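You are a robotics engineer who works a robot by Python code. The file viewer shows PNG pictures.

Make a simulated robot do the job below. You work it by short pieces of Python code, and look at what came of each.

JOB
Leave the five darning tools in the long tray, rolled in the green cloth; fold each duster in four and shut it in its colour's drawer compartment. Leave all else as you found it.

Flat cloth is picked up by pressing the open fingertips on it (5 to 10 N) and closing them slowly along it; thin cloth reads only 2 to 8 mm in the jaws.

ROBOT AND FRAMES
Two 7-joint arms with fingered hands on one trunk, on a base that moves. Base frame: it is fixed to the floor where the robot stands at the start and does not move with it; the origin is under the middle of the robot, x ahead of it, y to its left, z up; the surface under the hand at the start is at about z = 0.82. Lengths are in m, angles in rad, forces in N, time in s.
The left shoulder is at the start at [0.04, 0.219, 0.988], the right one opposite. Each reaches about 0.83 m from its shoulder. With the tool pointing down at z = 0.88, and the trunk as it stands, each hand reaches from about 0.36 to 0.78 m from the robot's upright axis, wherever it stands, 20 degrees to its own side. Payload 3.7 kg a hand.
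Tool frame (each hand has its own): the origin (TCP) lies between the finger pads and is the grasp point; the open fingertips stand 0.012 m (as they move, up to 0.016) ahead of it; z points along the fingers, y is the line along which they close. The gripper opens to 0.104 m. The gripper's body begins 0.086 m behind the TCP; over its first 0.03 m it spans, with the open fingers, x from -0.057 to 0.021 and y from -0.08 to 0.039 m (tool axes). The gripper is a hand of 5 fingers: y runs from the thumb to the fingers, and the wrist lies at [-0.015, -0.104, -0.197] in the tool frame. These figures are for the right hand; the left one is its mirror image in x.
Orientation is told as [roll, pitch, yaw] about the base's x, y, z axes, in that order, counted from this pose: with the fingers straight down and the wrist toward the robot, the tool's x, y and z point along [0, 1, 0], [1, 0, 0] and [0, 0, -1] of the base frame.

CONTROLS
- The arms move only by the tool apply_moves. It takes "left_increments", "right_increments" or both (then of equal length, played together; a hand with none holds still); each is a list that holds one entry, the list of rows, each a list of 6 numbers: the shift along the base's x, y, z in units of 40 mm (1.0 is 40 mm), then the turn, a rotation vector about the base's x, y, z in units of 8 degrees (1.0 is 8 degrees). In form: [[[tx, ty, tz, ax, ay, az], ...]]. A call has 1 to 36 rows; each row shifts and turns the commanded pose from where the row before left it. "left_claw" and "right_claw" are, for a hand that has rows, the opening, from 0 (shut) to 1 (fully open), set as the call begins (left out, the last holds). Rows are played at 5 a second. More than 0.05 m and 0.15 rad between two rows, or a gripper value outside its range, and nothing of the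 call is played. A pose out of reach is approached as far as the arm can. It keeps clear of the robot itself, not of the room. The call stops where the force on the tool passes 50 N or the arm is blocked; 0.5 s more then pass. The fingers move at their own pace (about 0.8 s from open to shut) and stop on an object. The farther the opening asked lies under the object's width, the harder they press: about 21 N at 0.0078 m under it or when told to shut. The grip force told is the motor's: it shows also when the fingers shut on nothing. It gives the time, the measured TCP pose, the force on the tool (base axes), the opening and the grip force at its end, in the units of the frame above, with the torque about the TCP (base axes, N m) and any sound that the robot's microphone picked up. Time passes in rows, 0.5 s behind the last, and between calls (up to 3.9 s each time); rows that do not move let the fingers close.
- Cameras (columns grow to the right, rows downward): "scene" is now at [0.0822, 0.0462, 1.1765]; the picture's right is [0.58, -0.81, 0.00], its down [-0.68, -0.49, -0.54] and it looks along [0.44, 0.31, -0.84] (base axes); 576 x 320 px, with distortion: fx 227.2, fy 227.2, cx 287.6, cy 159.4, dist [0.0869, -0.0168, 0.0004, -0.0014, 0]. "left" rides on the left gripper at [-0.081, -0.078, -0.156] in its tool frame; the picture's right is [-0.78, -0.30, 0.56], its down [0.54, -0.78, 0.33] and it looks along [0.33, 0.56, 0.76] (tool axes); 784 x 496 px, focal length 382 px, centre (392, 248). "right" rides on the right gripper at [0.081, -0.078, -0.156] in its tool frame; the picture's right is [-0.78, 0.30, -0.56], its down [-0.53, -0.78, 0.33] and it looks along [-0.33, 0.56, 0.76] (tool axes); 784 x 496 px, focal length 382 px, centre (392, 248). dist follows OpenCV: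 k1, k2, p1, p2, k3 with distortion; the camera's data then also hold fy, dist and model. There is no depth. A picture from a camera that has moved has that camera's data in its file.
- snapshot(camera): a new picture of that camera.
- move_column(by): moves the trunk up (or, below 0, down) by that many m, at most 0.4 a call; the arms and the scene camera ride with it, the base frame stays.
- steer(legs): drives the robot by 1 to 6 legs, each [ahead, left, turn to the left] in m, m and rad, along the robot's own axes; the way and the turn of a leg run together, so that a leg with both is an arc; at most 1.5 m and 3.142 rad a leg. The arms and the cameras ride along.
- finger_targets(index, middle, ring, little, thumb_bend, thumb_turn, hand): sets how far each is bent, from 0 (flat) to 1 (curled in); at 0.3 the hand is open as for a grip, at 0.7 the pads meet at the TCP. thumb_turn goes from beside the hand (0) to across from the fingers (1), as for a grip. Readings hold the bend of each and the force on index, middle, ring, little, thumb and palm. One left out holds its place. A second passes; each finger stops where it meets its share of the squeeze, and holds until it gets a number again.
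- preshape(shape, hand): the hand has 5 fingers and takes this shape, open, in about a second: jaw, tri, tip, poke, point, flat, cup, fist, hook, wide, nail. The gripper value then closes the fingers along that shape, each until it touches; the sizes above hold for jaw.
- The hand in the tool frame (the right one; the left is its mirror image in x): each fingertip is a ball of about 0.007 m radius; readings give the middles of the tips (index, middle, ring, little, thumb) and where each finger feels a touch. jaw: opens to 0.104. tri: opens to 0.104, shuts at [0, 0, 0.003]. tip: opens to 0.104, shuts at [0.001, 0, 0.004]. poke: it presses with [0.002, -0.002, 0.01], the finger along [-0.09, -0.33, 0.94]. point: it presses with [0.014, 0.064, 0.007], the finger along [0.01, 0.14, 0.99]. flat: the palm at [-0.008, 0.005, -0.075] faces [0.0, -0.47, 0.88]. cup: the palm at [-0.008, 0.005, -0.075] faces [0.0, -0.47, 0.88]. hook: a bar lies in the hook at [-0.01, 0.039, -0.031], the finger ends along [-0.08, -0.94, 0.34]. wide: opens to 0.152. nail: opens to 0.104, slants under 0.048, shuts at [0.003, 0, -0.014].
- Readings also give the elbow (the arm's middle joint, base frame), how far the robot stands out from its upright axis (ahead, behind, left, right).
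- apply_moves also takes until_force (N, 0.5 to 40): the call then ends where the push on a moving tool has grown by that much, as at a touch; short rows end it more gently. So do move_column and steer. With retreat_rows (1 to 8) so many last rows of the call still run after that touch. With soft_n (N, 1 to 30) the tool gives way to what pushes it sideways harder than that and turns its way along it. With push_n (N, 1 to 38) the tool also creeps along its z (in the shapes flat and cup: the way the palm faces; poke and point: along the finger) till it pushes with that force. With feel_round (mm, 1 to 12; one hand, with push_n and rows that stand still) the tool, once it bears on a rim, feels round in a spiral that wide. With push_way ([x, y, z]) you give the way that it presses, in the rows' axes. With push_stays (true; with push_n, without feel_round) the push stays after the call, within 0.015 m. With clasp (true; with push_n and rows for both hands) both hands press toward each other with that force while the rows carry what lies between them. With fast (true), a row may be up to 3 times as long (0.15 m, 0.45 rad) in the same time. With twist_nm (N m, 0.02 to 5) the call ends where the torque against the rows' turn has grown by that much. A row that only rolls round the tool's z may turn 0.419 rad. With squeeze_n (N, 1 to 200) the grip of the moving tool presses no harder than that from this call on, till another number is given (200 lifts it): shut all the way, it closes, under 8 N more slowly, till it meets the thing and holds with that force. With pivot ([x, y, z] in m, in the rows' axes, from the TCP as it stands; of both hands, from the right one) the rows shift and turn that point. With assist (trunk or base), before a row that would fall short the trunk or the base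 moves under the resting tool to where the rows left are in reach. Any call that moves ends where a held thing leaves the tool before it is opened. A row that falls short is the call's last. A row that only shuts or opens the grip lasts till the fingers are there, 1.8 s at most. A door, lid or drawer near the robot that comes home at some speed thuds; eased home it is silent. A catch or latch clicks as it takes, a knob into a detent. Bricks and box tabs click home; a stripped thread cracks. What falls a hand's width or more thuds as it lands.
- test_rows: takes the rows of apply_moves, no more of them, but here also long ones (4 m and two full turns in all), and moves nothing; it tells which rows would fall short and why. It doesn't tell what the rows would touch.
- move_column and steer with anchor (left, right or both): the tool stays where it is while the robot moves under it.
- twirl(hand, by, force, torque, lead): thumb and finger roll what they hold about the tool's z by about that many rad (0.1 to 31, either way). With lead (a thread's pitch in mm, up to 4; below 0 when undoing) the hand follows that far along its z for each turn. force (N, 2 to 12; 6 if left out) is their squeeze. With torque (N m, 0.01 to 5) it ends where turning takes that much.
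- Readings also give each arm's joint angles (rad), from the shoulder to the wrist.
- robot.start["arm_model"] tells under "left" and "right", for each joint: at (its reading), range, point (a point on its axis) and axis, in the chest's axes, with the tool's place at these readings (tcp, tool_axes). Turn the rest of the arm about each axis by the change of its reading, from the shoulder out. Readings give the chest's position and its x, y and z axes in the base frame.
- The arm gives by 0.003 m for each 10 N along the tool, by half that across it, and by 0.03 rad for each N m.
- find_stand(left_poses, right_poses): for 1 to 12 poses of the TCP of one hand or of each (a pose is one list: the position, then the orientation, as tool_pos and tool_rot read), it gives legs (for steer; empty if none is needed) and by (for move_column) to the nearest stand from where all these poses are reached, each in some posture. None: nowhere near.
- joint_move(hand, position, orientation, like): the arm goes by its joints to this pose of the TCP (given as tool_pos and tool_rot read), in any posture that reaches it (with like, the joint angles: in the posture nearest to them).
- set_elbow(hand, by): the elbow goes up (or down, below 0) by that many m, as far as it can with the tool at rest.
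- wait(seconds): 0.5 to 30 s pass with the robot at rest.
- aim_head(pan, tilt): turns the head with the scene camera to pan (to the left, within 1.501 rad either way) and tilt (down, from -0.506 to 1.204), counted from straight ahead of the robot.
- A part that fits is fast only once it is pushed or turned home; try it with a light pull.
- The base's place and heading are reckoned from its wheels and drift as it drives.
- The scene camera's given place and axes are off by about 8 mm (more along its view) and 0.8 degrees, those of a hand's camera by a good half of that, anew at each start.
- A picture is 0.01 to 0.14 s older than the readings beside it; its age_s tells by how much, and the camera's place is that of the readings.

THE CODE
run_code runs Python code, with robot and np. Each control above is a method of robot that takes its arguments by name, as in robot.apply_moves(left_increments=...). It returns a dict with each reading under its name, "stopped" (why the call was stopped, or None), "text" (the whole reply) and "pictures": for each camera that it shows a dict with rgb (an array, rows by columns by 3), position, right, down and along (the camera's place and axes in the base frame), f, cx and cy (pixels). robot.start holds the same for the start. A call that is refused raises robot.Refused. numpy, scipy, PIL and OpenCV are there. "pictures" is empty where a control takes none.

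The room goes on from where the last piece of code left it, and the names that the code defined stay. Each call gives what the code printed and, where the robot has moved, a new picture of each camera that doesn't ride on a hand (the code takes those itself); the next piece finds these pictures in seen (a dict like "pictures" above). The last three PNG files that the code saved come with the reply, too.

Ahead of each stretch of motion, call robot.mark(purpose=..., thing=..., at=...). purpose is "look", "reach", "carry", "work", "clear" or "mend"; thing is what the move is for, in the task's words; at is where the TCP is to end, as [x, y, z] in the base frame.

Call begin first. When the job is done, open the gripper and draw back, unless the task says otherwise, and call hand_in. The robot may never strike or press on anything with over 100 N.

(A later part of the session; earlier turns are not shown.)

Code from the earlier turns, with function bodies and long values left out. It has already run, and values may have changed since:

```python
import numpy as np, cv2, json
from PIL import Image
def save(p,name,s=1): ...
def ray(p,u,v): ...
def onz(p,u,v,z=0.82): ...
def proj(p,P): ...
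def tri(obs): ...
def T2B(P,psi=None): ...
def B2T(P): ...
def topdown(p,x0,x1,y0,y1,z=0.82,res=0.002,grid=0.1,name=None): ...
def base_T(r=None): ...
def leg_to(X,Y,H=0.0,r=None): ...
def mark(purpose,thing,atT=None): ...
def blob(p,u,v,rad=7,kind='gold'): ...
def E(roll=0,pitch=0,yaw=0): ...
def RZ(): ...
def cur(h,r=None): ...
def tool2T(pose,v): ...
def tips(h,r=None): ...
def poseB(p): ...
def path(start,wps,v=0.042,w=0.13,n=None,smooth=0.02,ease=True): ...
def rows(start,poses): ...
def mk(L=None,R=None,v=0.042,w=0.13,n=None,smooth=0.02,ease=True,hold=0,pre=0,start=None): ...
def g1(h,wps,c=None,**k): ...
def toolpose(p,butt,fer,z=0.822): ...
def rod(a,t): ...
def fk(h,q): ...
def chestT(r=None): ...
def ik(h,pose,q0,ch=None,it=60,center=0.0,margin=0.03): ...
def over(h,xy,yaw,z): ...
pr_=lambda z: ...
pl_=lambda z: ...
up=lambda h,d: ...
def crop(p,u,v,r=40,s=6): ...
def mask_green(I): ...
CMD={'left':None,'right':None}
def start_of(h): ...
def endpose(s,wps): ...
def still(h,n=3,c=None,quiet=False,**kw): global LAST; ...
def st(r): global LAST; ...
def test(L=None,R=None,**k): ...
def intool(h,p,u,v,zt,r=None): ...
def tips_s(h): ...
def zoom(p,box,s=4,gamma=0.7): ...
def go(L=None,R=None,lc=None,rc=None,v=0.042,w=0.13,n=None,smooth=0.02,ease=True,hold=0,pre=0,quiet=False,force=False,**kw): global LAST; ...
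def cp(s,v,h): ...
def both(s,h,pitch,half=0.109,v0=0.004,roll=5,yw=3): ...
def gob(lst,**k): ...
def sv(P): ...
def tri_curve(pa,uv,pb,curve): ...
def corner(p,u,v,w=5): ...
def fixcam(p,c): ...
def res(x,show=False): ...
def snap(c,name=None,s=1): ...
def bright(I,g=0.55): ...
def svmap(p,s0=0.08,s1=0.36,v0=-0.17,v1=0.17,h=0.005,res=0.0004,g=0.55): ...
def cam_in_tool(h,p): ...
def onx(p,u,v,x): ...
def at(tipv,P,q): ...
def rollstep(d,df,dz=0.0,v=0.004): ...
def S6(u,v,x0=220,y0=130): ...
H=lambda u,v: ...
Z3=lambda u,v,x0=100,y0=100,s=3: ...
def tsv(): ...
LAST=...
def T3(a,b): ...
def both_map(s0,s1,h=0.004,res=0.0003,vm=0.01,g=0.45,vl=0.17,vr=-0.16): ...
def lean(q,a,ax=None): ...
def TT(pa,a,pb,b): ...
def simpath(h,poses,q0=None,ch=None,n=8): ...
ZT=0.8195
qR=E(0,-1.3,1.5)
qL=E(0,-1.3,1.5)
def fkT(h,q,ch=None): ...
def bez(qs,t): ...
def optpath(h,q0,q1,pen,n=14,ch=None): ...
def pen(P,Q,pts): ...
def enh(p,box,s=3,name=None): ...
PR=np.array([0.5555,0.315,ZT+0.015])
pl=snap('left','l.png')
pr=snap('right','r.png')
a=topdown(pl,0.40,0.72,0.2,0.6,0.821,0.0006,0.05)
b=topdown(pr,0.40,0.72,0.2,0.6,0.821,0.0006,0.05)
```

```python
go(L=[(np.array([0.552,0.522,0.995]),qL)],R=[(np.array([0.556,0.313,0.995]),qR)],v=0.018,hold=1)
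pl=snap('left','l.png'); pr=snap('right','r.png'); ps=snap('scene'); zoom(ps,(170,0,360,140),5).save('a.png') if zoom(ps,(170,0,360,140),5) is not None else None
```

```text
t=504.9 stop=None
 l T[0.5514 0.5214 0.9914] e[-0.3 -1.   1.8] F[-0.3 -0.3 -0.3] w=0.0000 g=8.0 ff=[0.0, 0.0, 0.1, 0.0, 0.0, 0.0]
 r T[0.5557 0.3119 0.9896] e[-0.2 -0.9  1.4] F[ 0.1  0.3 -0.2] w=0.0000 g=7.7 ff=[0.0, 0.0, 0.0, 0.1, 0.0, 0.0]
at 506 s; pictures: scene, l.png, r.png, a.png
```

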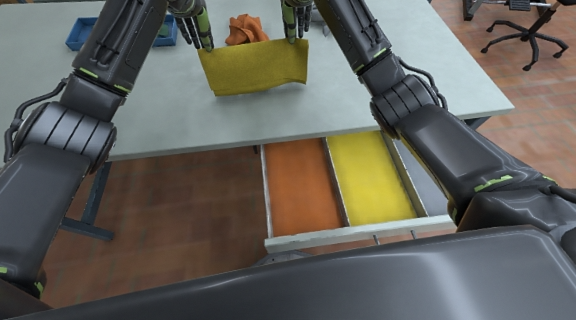

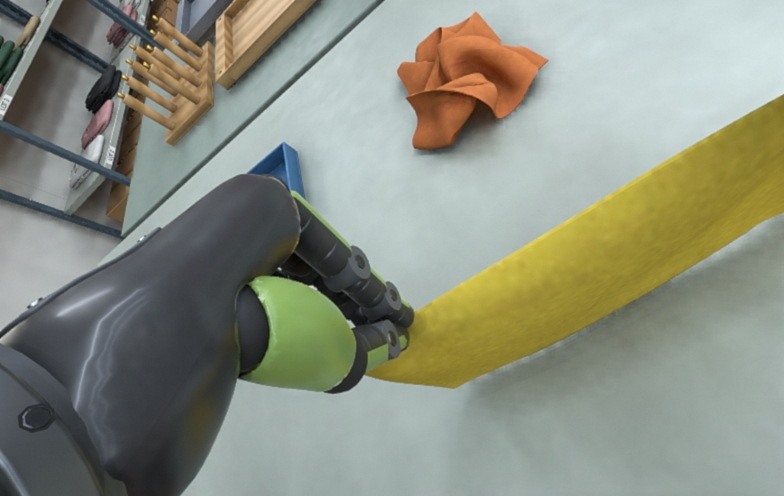

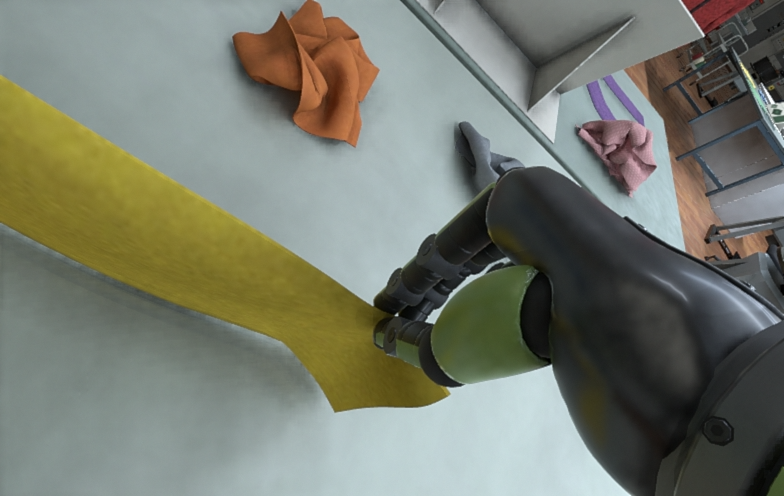

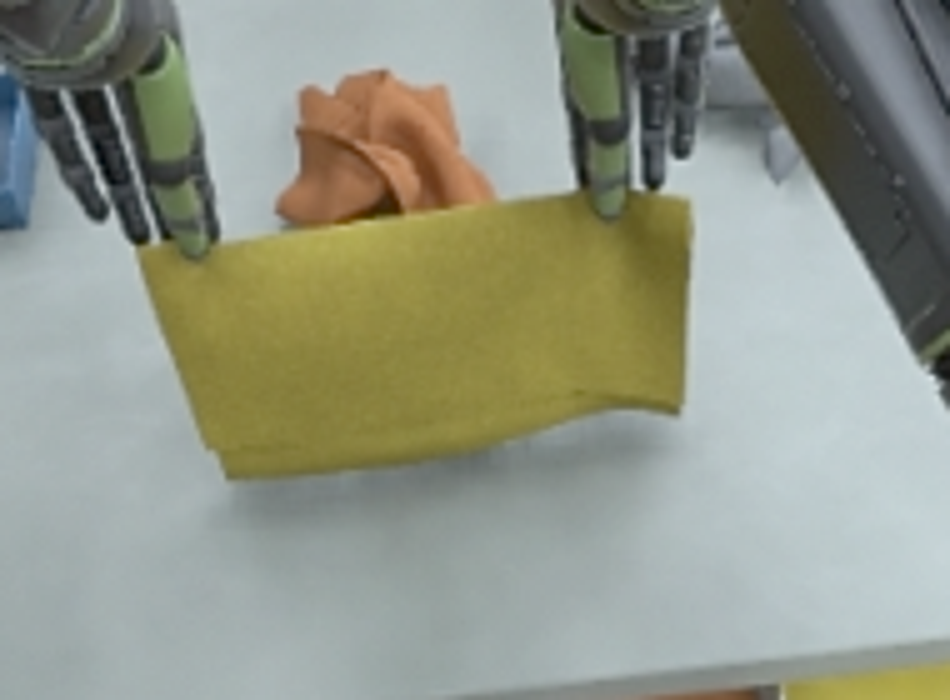

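```python
prof=[(0.535,0.161,-6),(0.465,0.124,-18),(0.42,0.072,-28),(0.380,0.028,-35)]
Lw=[(np.array([x-0.001,0.522,ZT+h]),E(0,p,0.5)) for x,h,p in prof]
Rw=[(np.array([x+0.001,0.312,ZT+h]),E(0,p,0.5)) for x,h,p in prof]
mark('work','yellow duster',Rw[-1][0])
go(L=Lw,R=Rw,v=0.016,smooth=0.015,hold=1)
pl=snap('left','l.png'); pr=snap('right','r.png'); ps=snap('scene'); zoom(ps,(170,20,360,160),5).save('a.png')
```

```text
t=510.6 stop=None
 l T[0.3777 0.5227 0.8432] e[ -0.3 -34.6   0.9] F[-0.6 -1.1  0.7] w=0.0000 g=7.7 ff=[0.0, 0.0, 0.0, 0.0, 0.0, 0.0]
 r T[0.3809 0.3107 0.8429] e[ -0.1 -34.8   0.2] F[0.3 0.6 0.1] w=0.0000 g=7.4 ff=[0.1, 0.0, 0.0, 0.0, 0.0, 0.0]
at 511 s; pictures: scene, l.png, r.png, a.png
```

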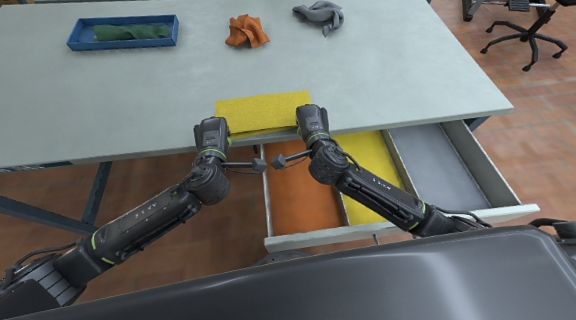

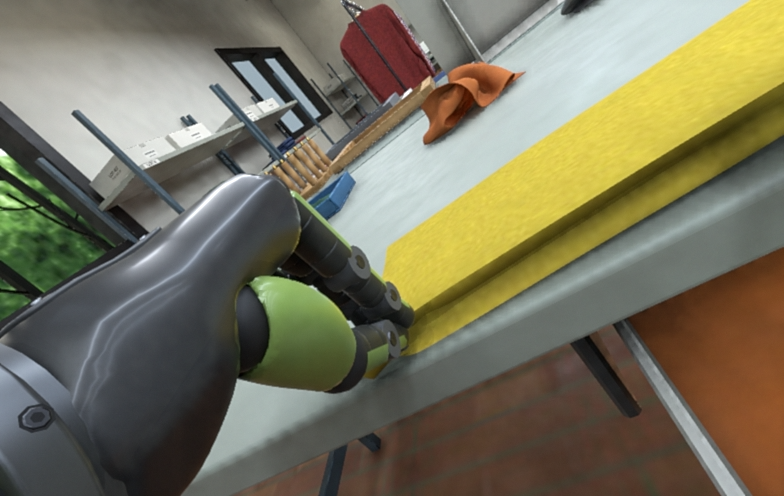

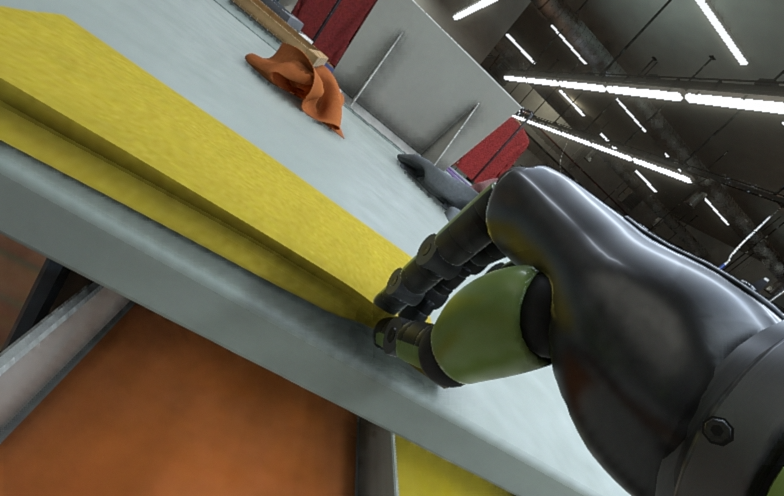

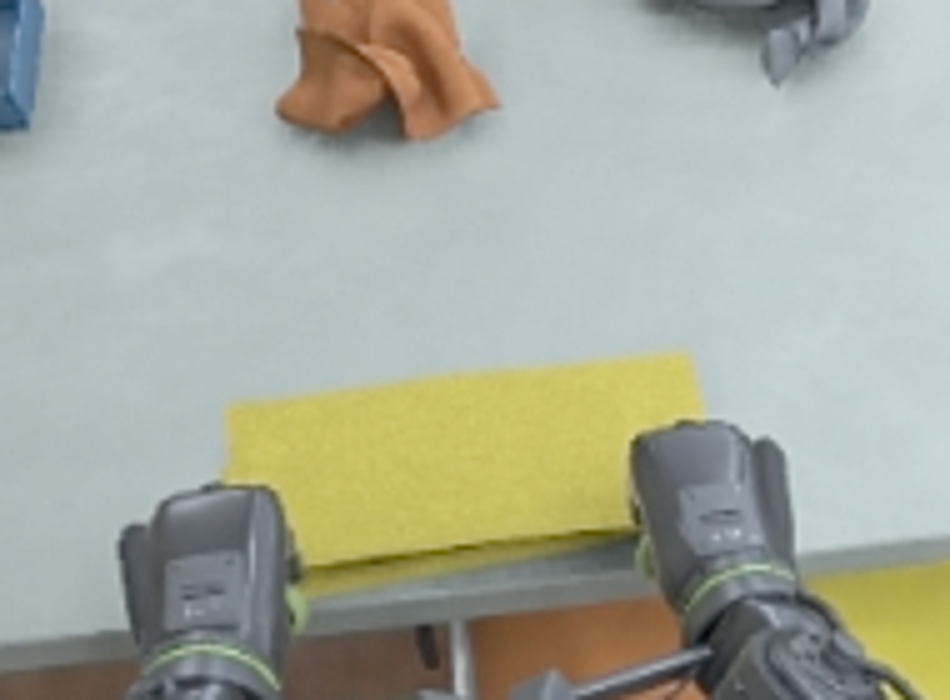

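```python
zoom(pl,(340,60,784,400),2,0.8).save('a.png'); zoom(pr,(0,0,440,350),2,0.8).save('b.png')
for uv in[(784,130),(700,186),(600,248),(500,306),(420,352)]:
    print(uv,np.round(B2T(onz(pl,*uv,0.822)),3))
for uv in[(0,141),(100,194),(200,247),(300,296),(365,322)]:
    print(uv,np.round(B2T(onz(pr,*uv,0.822)),3))
print(np.round(B2T(pl['position']),3),np.round(B2T(pr['position']),3))
topdown(ps,0.33,0.6,0.2,0.6,0.822,0.0005,0.05,'c.png')
```

```text
(784, 130) [0.383 0.352 0.822]
(700, 186) [0.378 0.385 0.822]
(600, 248) [0.373 0.427 0.822]
(500, 306) [0.371 0.474 0.822]
(420, 352) [0.369 0.519 0.822]
(0, 141) [0.371 0.475 0.822]
(100, 194) [0.373 0.443 0.822]
(200, 247) [0.376 0.403 0.822]
(300, 296) [0.382 0.355 0.822]
(365, 322) [0.391 0.316 0.822]
[0.227 0.44  0.926] [0.226 0.394 0.922]
at 511 s; pictures: a.png, b.png, c.png
```

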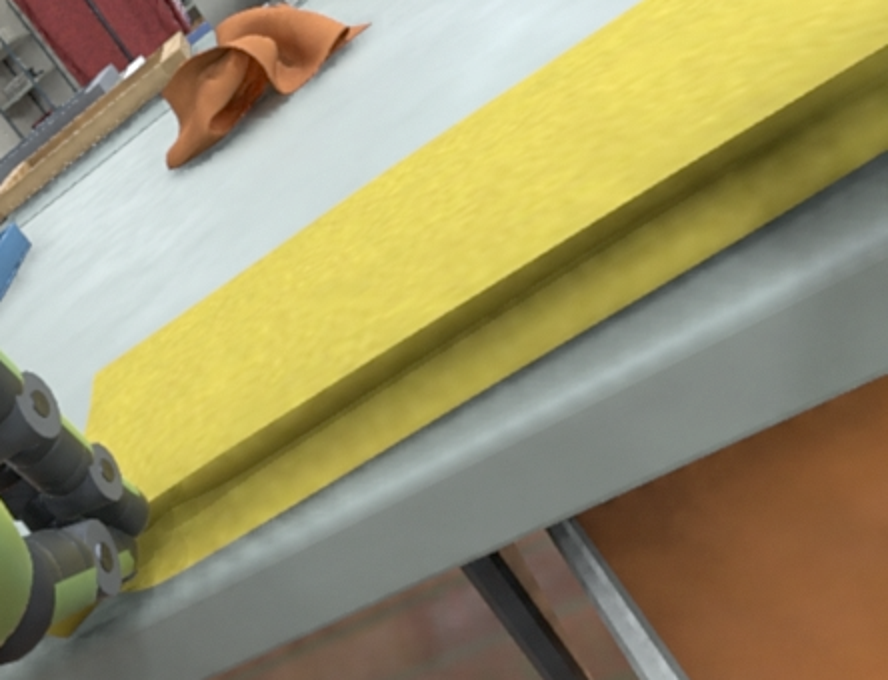

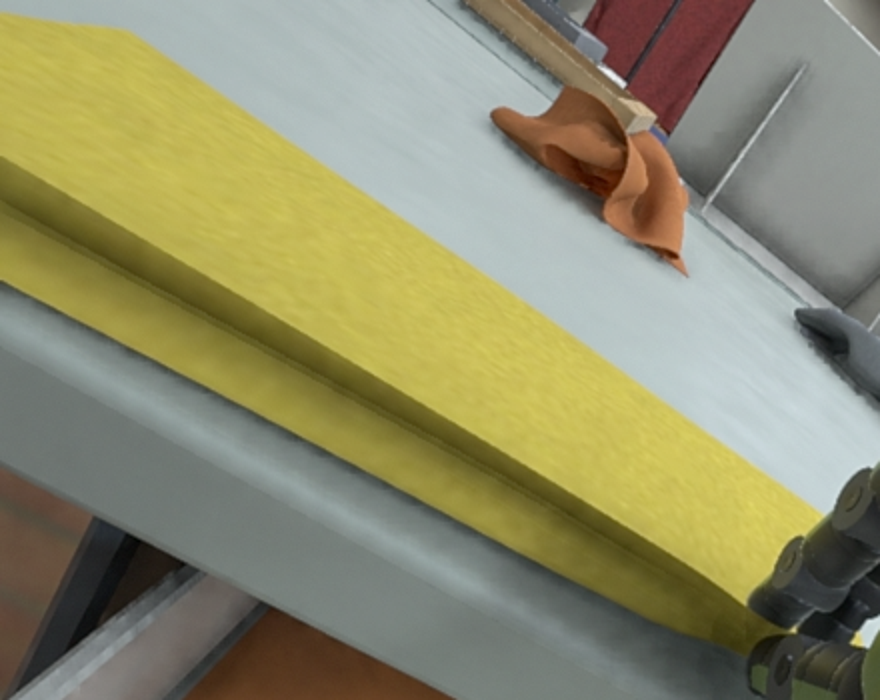

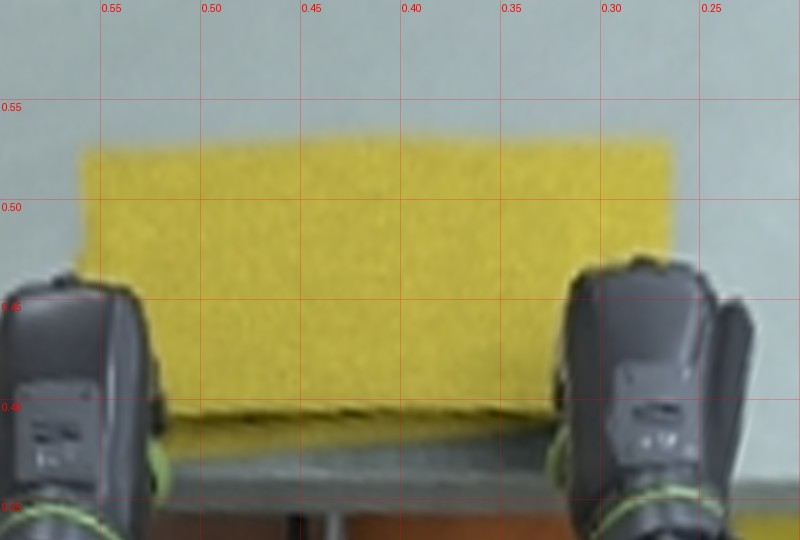

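```python
q2=E(0,-1.3,90)
Rw=[(np.array([0.368,0.311,0.850]),E(0,-35,0)),(np.array([0.365,0.315,0.885]),E(0,-28,10)),(np.array([0.41,0.36,0.915]),E(0,-12,50)),(np.array([0.452,0.412,0.905]),q2)]
Lw=[(np.array([0.366,0.523,0.850]),E(0,-35,0)),(np.array([0.365,0.53,0.885]),E(0,-30,-3)),(np.array([0.42,0.61,0.93]),E(0,-20,-15)),(np.array([0.47,0.68,0.96]),E(0,-10,-30))]
print(LAST['right_joint angles'])
q=simpath('right',Rw+[(np.array([0.452,0.412,0.833]),q2),(np.array([0.452,0.412,1.0]),q2),(np.array([0.36,0.25,1.0]),E(0,-1.3,50)),(np.array([0.29,0.105,0.98]),E(0,-1.3,0)),(np.array([0.29,0.105,0.84]),E(0,-1.3,0)),(np.array([0.21,0.105,0.70]),E(0,-10,0))])
a=mk(Lw,Rw,0.035,0.13,None,0.015,True,0,0); print(len(a['right_increments'][0])); print(robot.test_rows(**a)['text'])
```

```text
[0.206, 0.478, -0.791, 2.058, -0.543, -1.075, 1.072]
[0.368 0.311 0.85 ] [ 0.18  0.47 -0.79  2.11 -0.56 -1.11  1.05] 0.0 elbow [-0.01  0.07  0.89]
[0.365 0.315 0.885] [ 0.33  0.58 -0.76  2.21 -0.13 -1.16  0.86] 0.0 elbow [0.03 0.04 0.91]
[0.41  0.36  0.915] [ 0.9   0.64 -0.93  1.8   1.05 -1.    0.05] 0.0 elbow [0.14 0.03 1.01]
[0.452 0.412 0.905] [ 1.21  0.24 -1.05  1.01  1.58 -1.32 -0.96] 0.0 elbow [0.22 0.14 1.07]
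[0.452 0.412 0.833] [ 1.12  0.21 -1.09  0.9   1.57 -1.22 -1.09] 0.0 elbow [0.21 0.15 1.04]
[0.452 0.412 1.   ] [ 1.38  0.25 -1.06  1.04  1.67 -1.42 -0.85] 0.0 elbow [0.24 0.14 1.12]
[0.36 0.25 1.  ] [ 1.22  0.98 -1.04  1.94  1.45 -1.2   0.03] 0.0 elbow [ 0.11 -0.05  1.11]
[0.29  0.105 0.98 ] [ 1.09  1.49 -1.04  2.34  1.06 -1.2   0.92] 0.0 elbow [-0.03 -0.11  1.16]
[0.29  0.105 0.84 ] [ 0.8   1.41 -1.26  2.22  0.56 -0.92  1.15] 0.0 elbow [-0.02 -0.11  1.12]
[0.21  0.105 0.7  ] [ 0.31  1.31 -1.39  2.08 -0.48 -0.82  1.87] 0.0 elbow [-0.04 -0.1   1.07]
16
every row is in reach
left fingertips at the last pose, as now bent (base frame): [[0.152, 0.807, 0.957], [0.157, 0.824, 0.956], [0.156, 0.839, 0.959], [0.158, 0.855, 0.972], [0.146, 0.814, 0.955]]
right fingertips at the last pose, as now bent (base frame): [[0.24, 0.559, 0.901], [0.254, 0.568, 0.9], [0.272, 0.571, 0.904], [0.285, 0.579, 0.917], [0.251, 0.549, 0.901]]
at 511 s; pictures: scene
```

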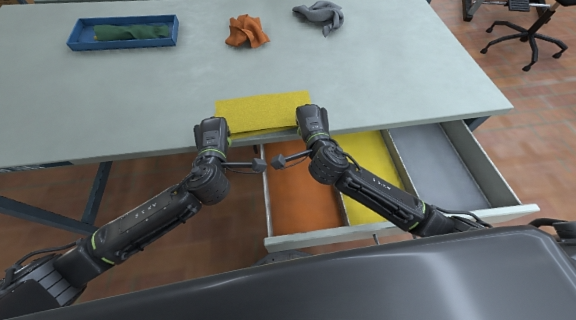

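```python
mark('clear','yellow duster',Rw[1][0])
go(L=Lw[:2],R=Rw[:2],lc=0.27,rc=0.27,pre=2,v=0.018,smooth=0.01,quiet=True)
mark('reach','yellow duster',Rw[-1][0])
go(L=Lw[2:],R=Rw[2:],lc=0.45,rc=0.45,v=0.04)
pl=snap('left','l.png'); pr=snap('right','r.png'); ps=snap('scene')
a=topdown(pl,0.33,0.6,0.2,0.6,0.824,0.0007,0.05); b=topdown(pr,0.33,0.6,0.2,0.6,0.824,0.0007,0.05); c=topdown(ps,0.33,0.6,0.2,0.6,0.824,0.0007,0.05)
Image.fromarray(np.hstack([np.array(a),np.array(b),np.array(c)])).save('c.png')
```

```text
t=517.2 stop=None
 l T[0.4682 0.6821 0.9557] e[ -0.5  -9.6 -29.6] F[-0.1  0.1  0.5] w=0.0468 g=0.2 ff=[0.0, 0.1, 0.0, 0.0, 0.0, 0.0]
 r T[0.4524 0.4101 0.8986] e[-0.3 -1.1 89.5] F[0.1 0.2 0.2] w=0.0451 g=0.1 ff=[0.1, 0.1, 0.0, 0.1, 0.1, 0.0]
at 517 s; pictures: scene, l.png, r.png, c.png
```

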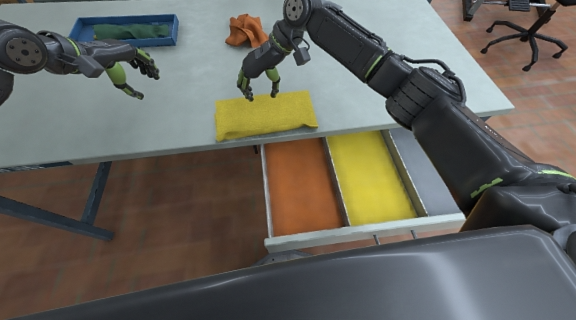

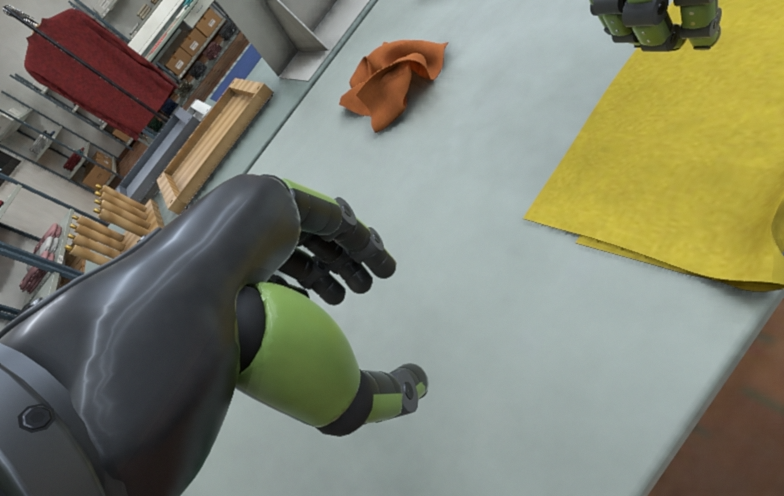

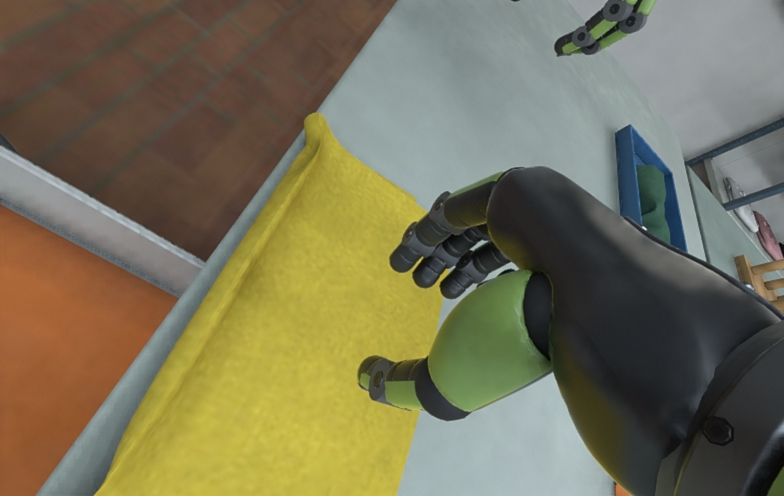

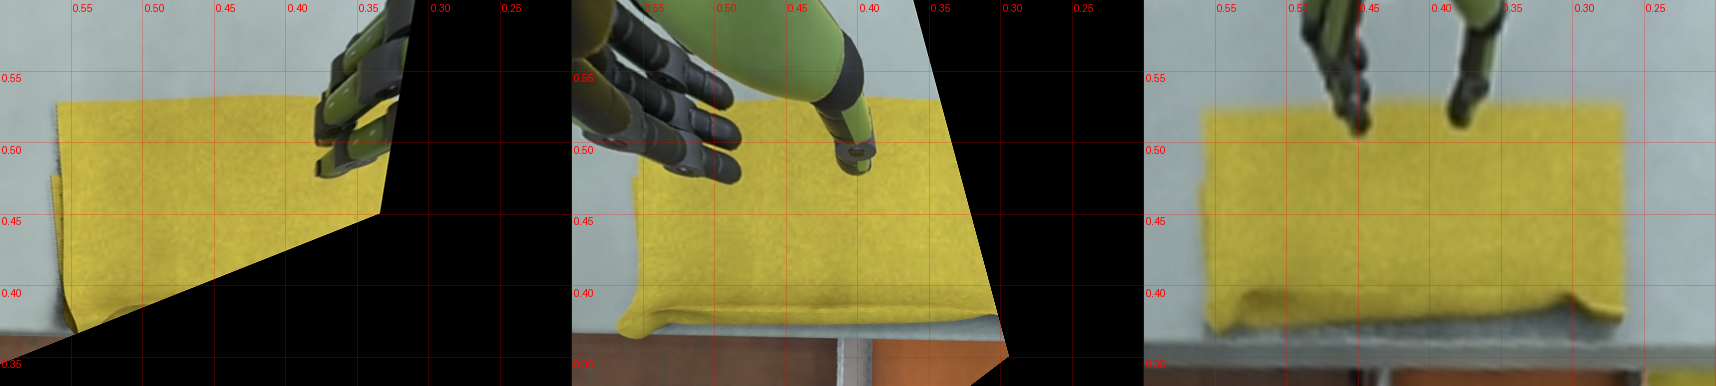

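```python
def camat(h,p,pose_now,pose_then):
    # the same hand camera at another hand pose (T frame)
    Rr=pose_then[1]*pose_now[1].inv(); o=dict(p)
    o['position']=T2B(pose_then[0]+Rr.apply(B2T(p['position'])-pose_now[0]))
    for k in('right','down','along'): o[k]=T2B(Rr.apply(B2T(p[k])))
    return o
prh=camat('right',pr,cur('right'),(np.array([0.5557,0.3119,0.9896]),E(-0.2,-0.9,1.4)))
plh=camat('left',pl,cur('left'),(np.array([0.5514,0.5214,0.9914]),E(-0.3,-1.0,1.8)))
S=lambda u,v:(170+u/5-0.4,v/5-0.4)
print('near R corner',TT(prh,(335,411),ps,S(680,411)))
print('crease R end',TT(prh,(449,395),ps,S(690,200)))
print('near L corner',TT(plh,(457,387),ps,S(205,447)))
print('kink',TT(prh,(285,343),ps,S(578,392)))
print('far L corner on table',B2T(onz(ps,*S(228,478),0.822)))
zoom(pr,(80,90,440,496),2,0.9).save('a.png'); zoom(pl,(500,150,784,330),4,0.9).save('b.png'); zoom(ps,(200,80,330,150),8,0.9).save('c.png')
```

```text
near R corner (array([0.5281, 0.2705, 0.859 ]), np.float64(0.0045))
crease R end (array([0.53  , 0.2764, 0.9922]), np.float64(0.0035))
near L corner (array([0.5412, 0.5597, 0.8509]), np.float64(0.0039))
kink (array([0.5551, 0.329 , 0.8573]), np.float64(0.0053))
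far L corner on table [0.5466 0.5582 0.822 ]
at 517 s; pictures: a.png, b.png, c.png
```

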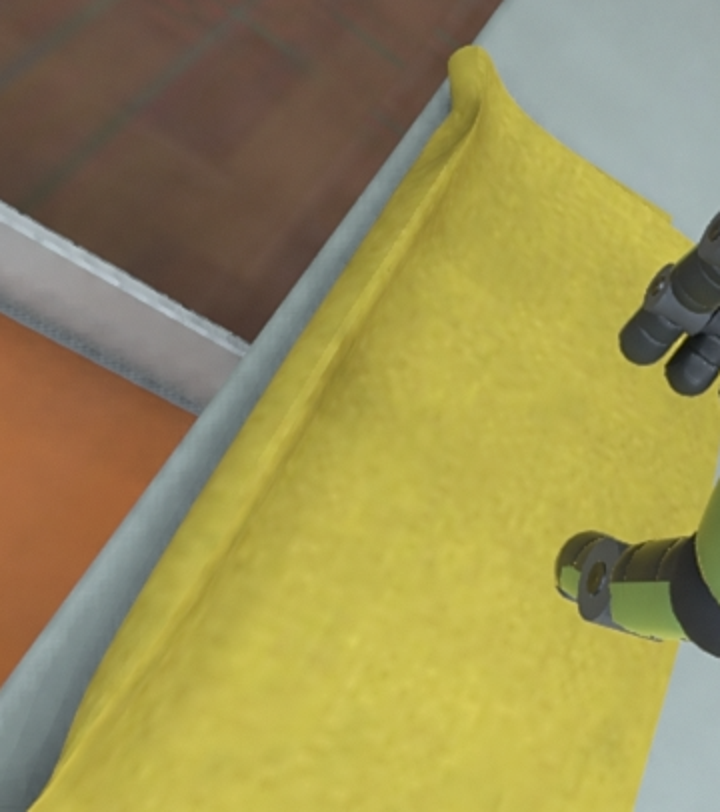

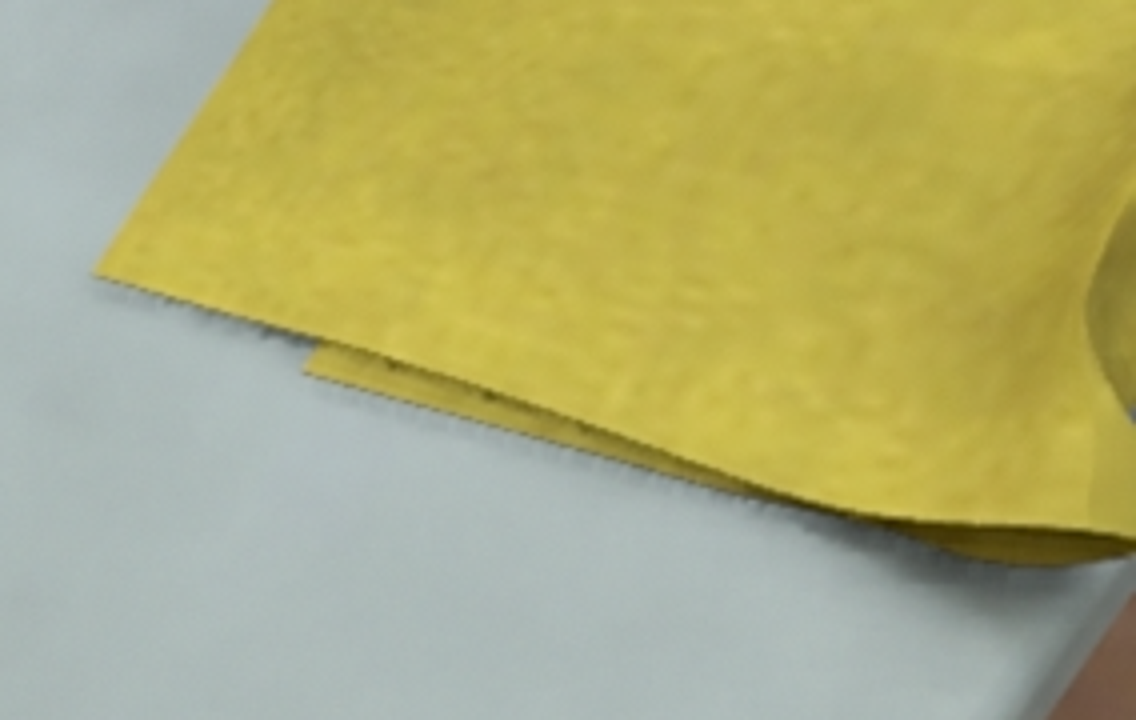

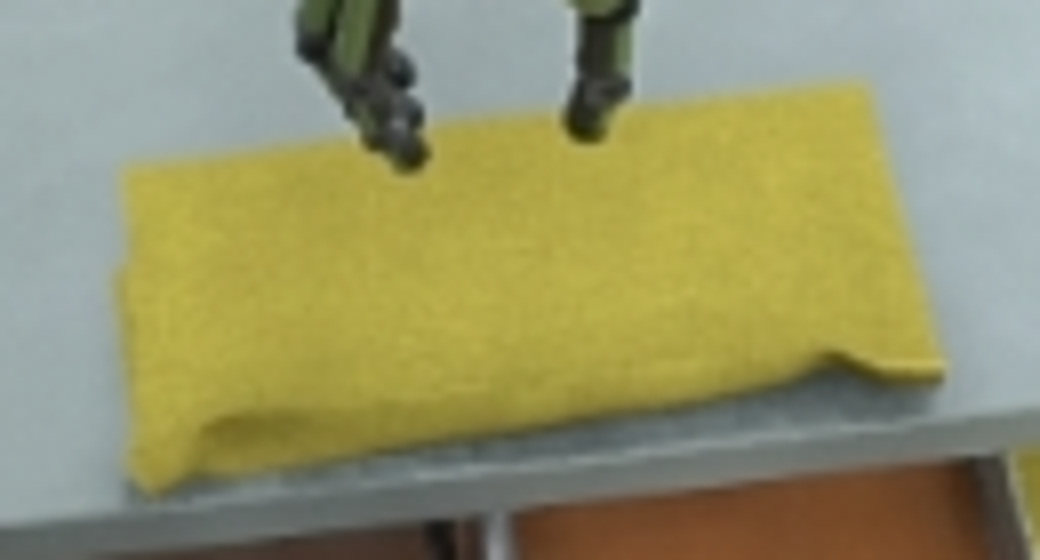

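```python
pr_a=pr
q3=E(0,-8,0)
mark('mend','yellow duster',[0.386,0.42,0.84])
go(R=[(np.array([0.386,0.42,0.872]),q3)],rc=0.32,w=0.14,hold=1)
pr=snap('right','r.png'); pl=snap('left','l.png')
a=topdown(pr_a,0.33,0.47,0.28,0.56,0.835,0.0004,0.025); b=topdown(pr,0.33,0.47,0.28,0.56,0.835,0.0004,0.025)
Image.fromarray(np.vstack([np.array(a),np.array(b)])).save('c.png')
print(B2T(pr_a['position']),B2T(pr['position']))
```

```text
t=520.4 stop=None
 l T[0.4681 0.6819 0.9556] e[ -0.5  -9.6 -29.6] F[-0.4 -0.4  0.2] w=0.0468 g=0.2 ff=[0.1, 0.1, 0.1, 0.1, 0.0, 0.1]
 r T[0.3853 0.4195 0.8665] e[-0.2 -7.6 -0.5] F[-0.3 -1.1  0.4] w=0.0349 g=0.1 ff=[0.1, 0.0, 0.1, 0.1, 0.0, 0.0]
[0.367  0.327  1.0507] [0.2847 0.5054 1.0078]
at 520 s; pictures: scene, r.png, l.png, c.png
```

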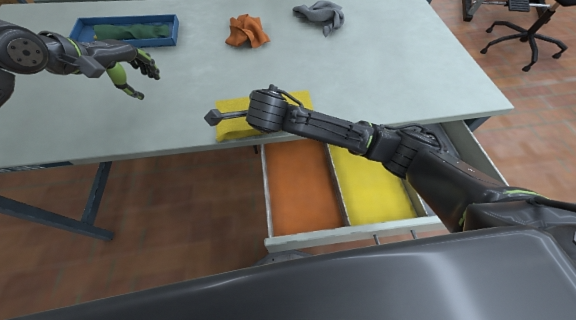

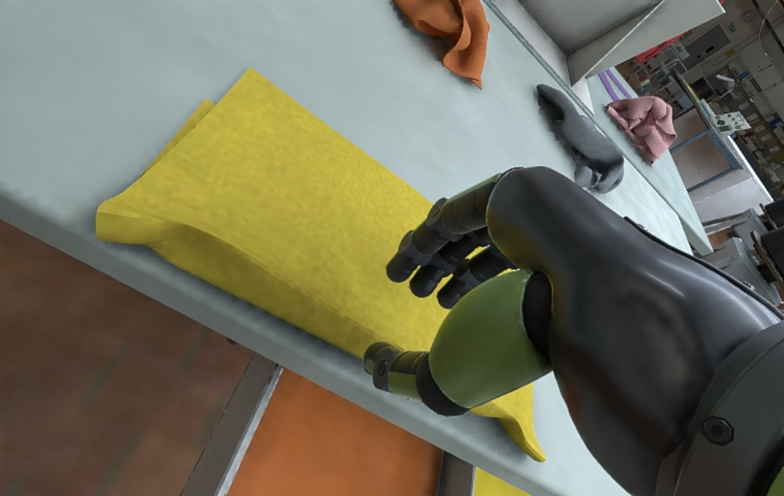

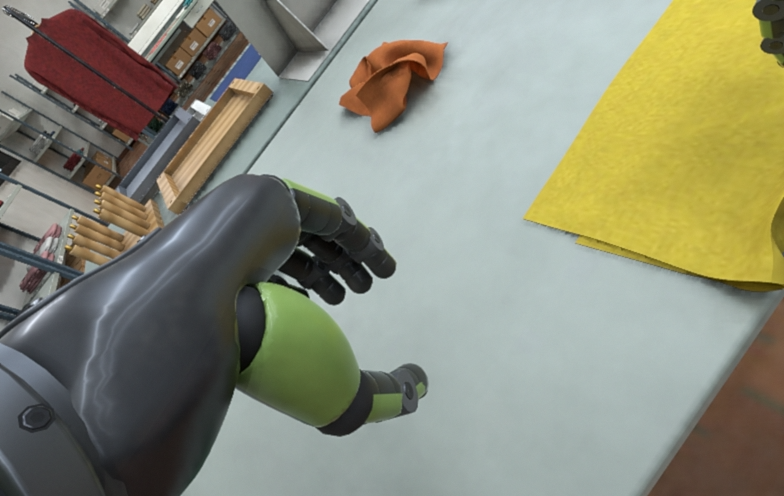

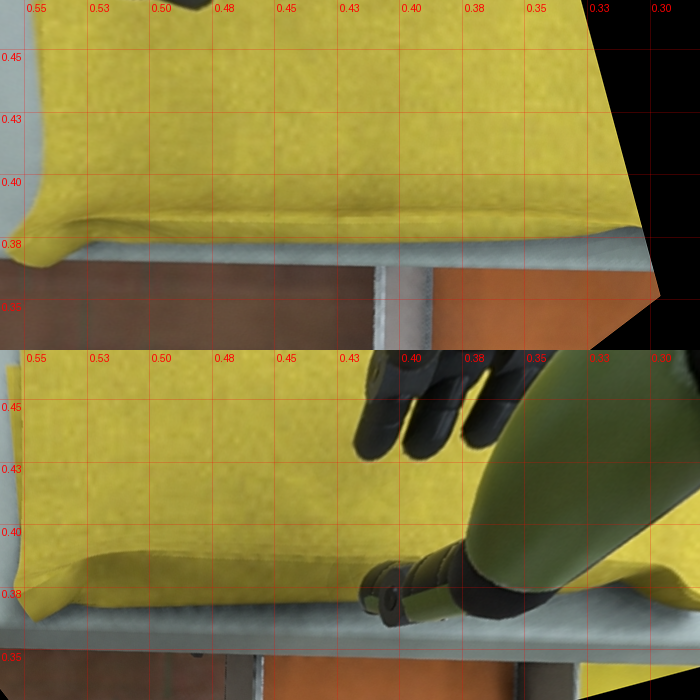

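```python
CMD['right']=None
go(R=[(np.array([0.3835,0.42,ZT+0.0185]),E(0,-6,0))],v=0.012,hold=1)
still('right',6,c=0,squeeze_n=7.6)
pr=snap('right','a.png')
p,q=cur('right')
go(R=[(p+[-0.016,0,0.008],E(0,-14,0)),(p+[-0.034,0,0.002],E(0,-25,0))],v=0.008,hold=1)
pr=snap('right','r.png'); pl=snap('left','l.png')
```

```text
t=521.7 stop=None
 l T[0.4681 0.6819 0.9556] e[ -0.5  -9.6 -29.6] F[ 0.4 -0.2  0.3] w=0.0468 g=0.1 ff=[0.1, 0.0, 0.0, 0.1, 0.0, 0.0]
 r T[0.3849 0.4188 0.8377] e[-0.2 -6.4  0.1] F[-0.  -0.3 -0.3] w=0.0349 g=0.0 ff=[0.1, 0.0, 0.1, 0.0, 0.1, 0.1]
t=524.1 stop=None
 l T[0.4681 0.6819 0.9557] e[ -0.5  -9.6 -29.6] F[-0.1  0.1 -0. ] w=0.0468 g=0.1 ff=[0.0, 0.0, 0.1, 0.0, 0.0, 0.0]
 r T[0.3844 0.4189 0.8382] e[-0.2 -5.8  0.2] F[-0.2 -0.   0.4] w=0.0001 g=7.9 ff=[0.1, 0.1, 0.1, 0.0, 0.0, 0.1]
t=526.3 stop=None
 l T[0.4681 0.682  0.9557] e[ -0.5  -9.6 -29.6] F[ 0.2 -0.6 -0.8] w=0.0468 g=0.1 ff=[0.0, 0.1, 0.0, 0.0, 0.0, 0.0]
 r T[0.352  0.4169 0.8398] e[ -0.1 -24.9   0.3] F[ 0.2 -1.4 -0.5] w=0.0001 g=8.0 ff=[0.0, 0.0, 0.0, 0.0, 0.1, 0.0]
at 526 s; pictures: scene, a.png, r.png, l.png
```

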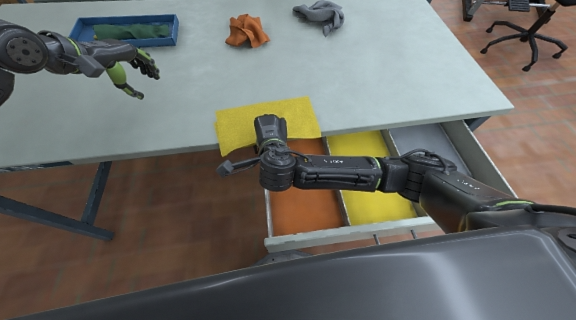

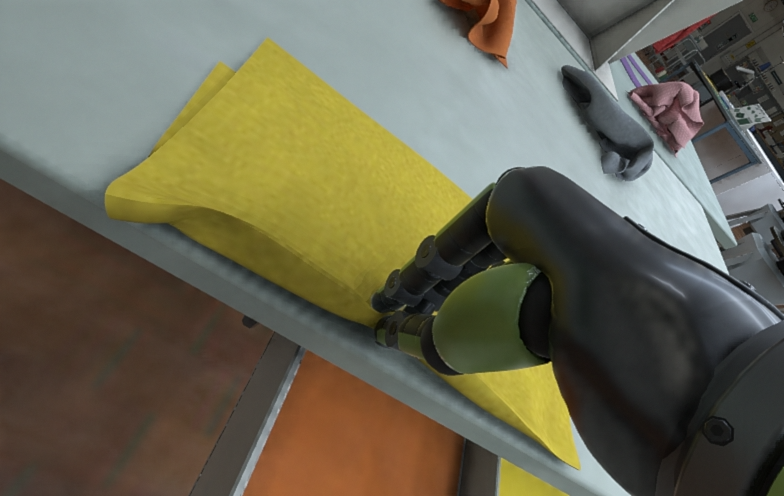

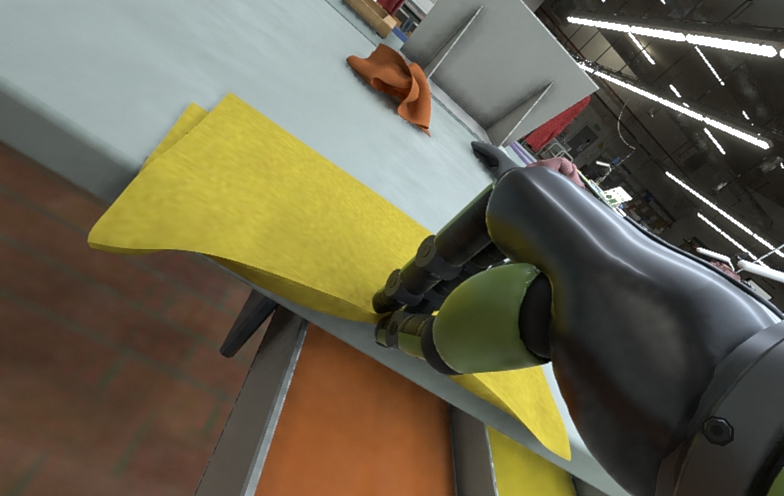

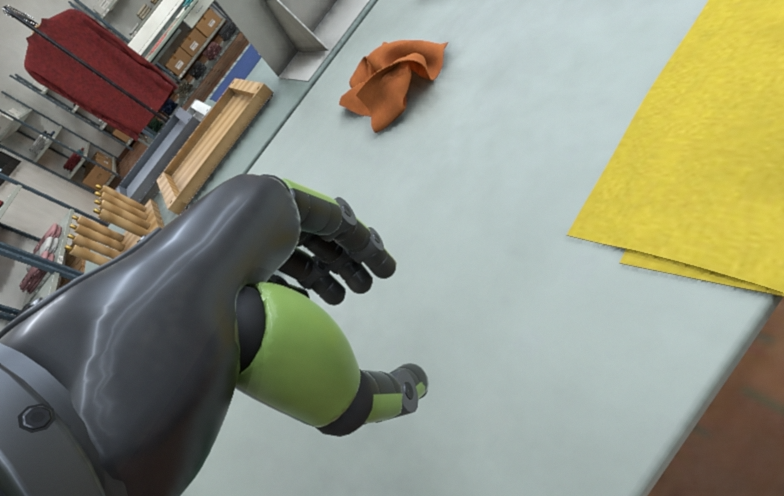

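```python
ps=snap('scene')
for uv,z in[((568,235),0.825),((620,264),0.821)]: print(np.round(B2T(onz(pl,*uv,z)),4))
print('top corner',TT(pl,(568,235),pr,(231,92))); print('bot corner',TT(pl,(620,264),pr,(192,102)))
print('crease L end',TT(pr,(89,243),ps,(222,156)))
a=topdown(pl,0.30,0.56,0.2,0.6,0.824,0.0007,0.05); b=topdown(pr,0.30,0.56,0.2,0.6,0.824,0.0007,0.05); c=topdown(ps,0.30,0.56,0.2,0.6,0.824,0.0007,0.05)
Image.fromarray(np.hstack([np.array(a),np.array(b),np.array(c)])).save('c.png'); zoom(pr,(60,70,600,480),2,0.9).save('a.png')
```

```text
[0.485  0.5615 0.825 ]
[0.4434 0.5669 0.821 ]
top corner (array([0.489 , 0.5578, 0.8195]), np.float64(0.0016))
bot corner (array([0.4452, 0.5646, 0.8188]), np.float64(0.0016))
crease L end (array([0.3273, 0.5428, 0.8086]), np.float64(0.0012))
at 526 s; pictures: c.png, a.png
```

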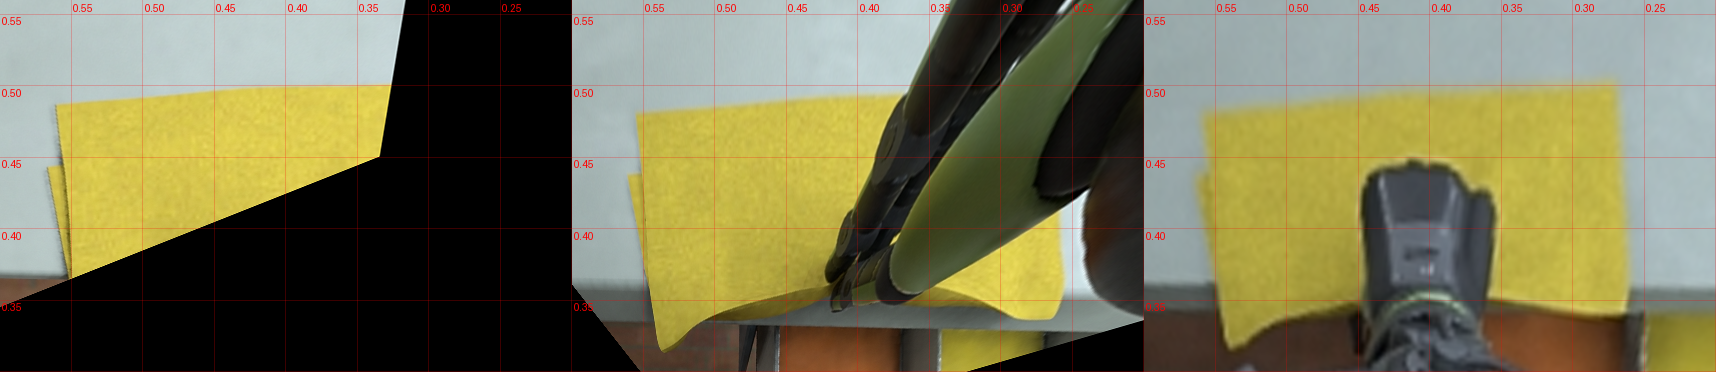

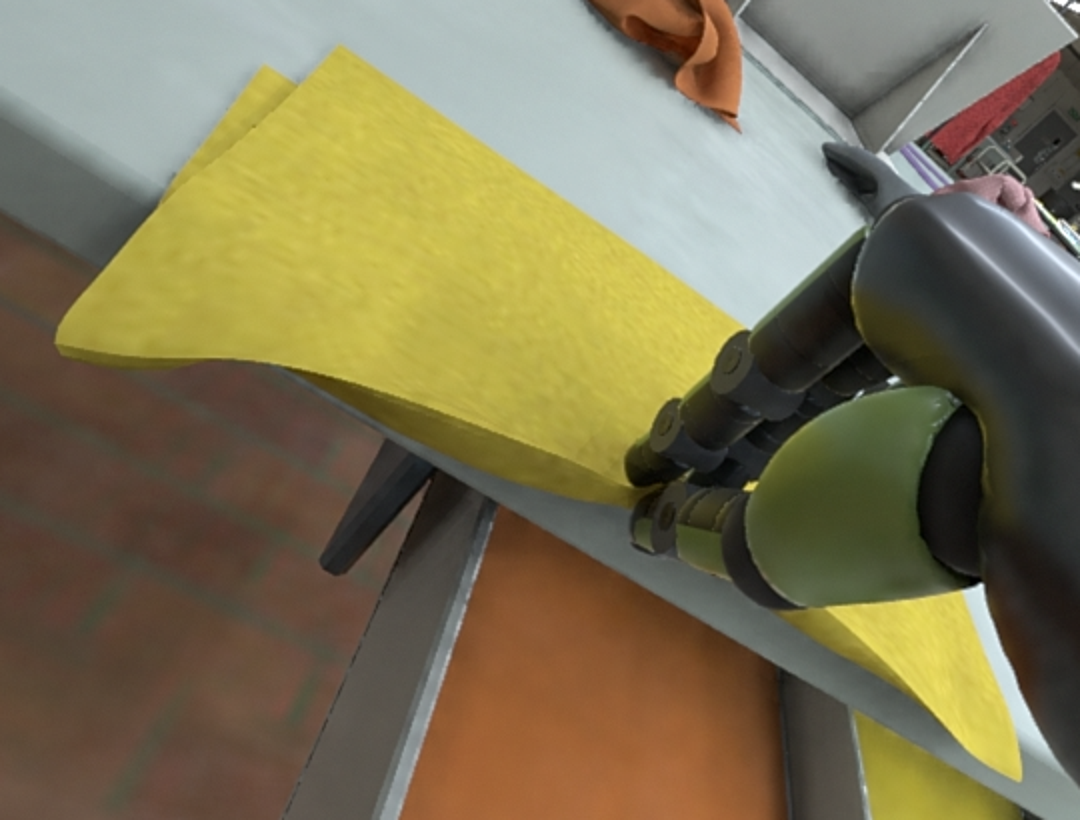

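```python
p,q=cur('right')
mark('reach','yellow duster',[0.42,0.412,0.835])
go(R=[(p+[-0.010,0,0.008],E(0,-25,0)),(p+[-0.008,0,0.035],E(0,-20,5))],rc=0.27,pre=2,v=0.016,smooth=0.008,quiet=True)
go(R=[(np.array([0.385,0.415,0.895]),E(0,-8,50)),(np.array([0.418,0.412,0.89]),E(0,0,93))],rc=0.64,w=0.14,hold=1)
pl=snap('left','l.png'); pr=snap('right','r.png'); ps=snap('scene')
a=topdown(pl,0.30,0.56,0.2,0.6,0.823,0.0007,0.05); b=topdown(pr,0.30,0.56,0.2,0.6,0.823,0.0007,0.05); c=topdown(ps,0.30,0.56,0.2,0.6,0.823,0.0007,0.05)
Image.fromarray(np.hstack([np.array(a),np.array(b),np.array(c)])).save('c.png'); print(LAST['right_fingertips'])
```

```text
t=532.1 stop=None
 l T[0.4681 0.682  0.9556] e[ -0.5  -9.6 -29.6] F[ 0.2  0.5 -0.2] w=0.0468 g=0.0 ff=[0.0, 0.1, 0.0, 0.0, 0.1, 0.0]
 r T[0.4188 0.4117 0.8914] e[ 0.1 -0.6 93.2] F[-0.3 -1.   0.4] w=0.0655 g=0.0 ff=[0.0, 0.1, 0.0, 0.0, 0.1, 0.1]
[[0.0058, 0.0403, 0.0043], [-0.0105, 0.0393, 0.0044], [-0.0276, 0.0399, 0.0009], [-0.0416, 0.0381, -0.0109], [-0.0001, -0.0412, 0.0026]]
at 532 s; pictures: scene, l.png, r.png, c.png
```

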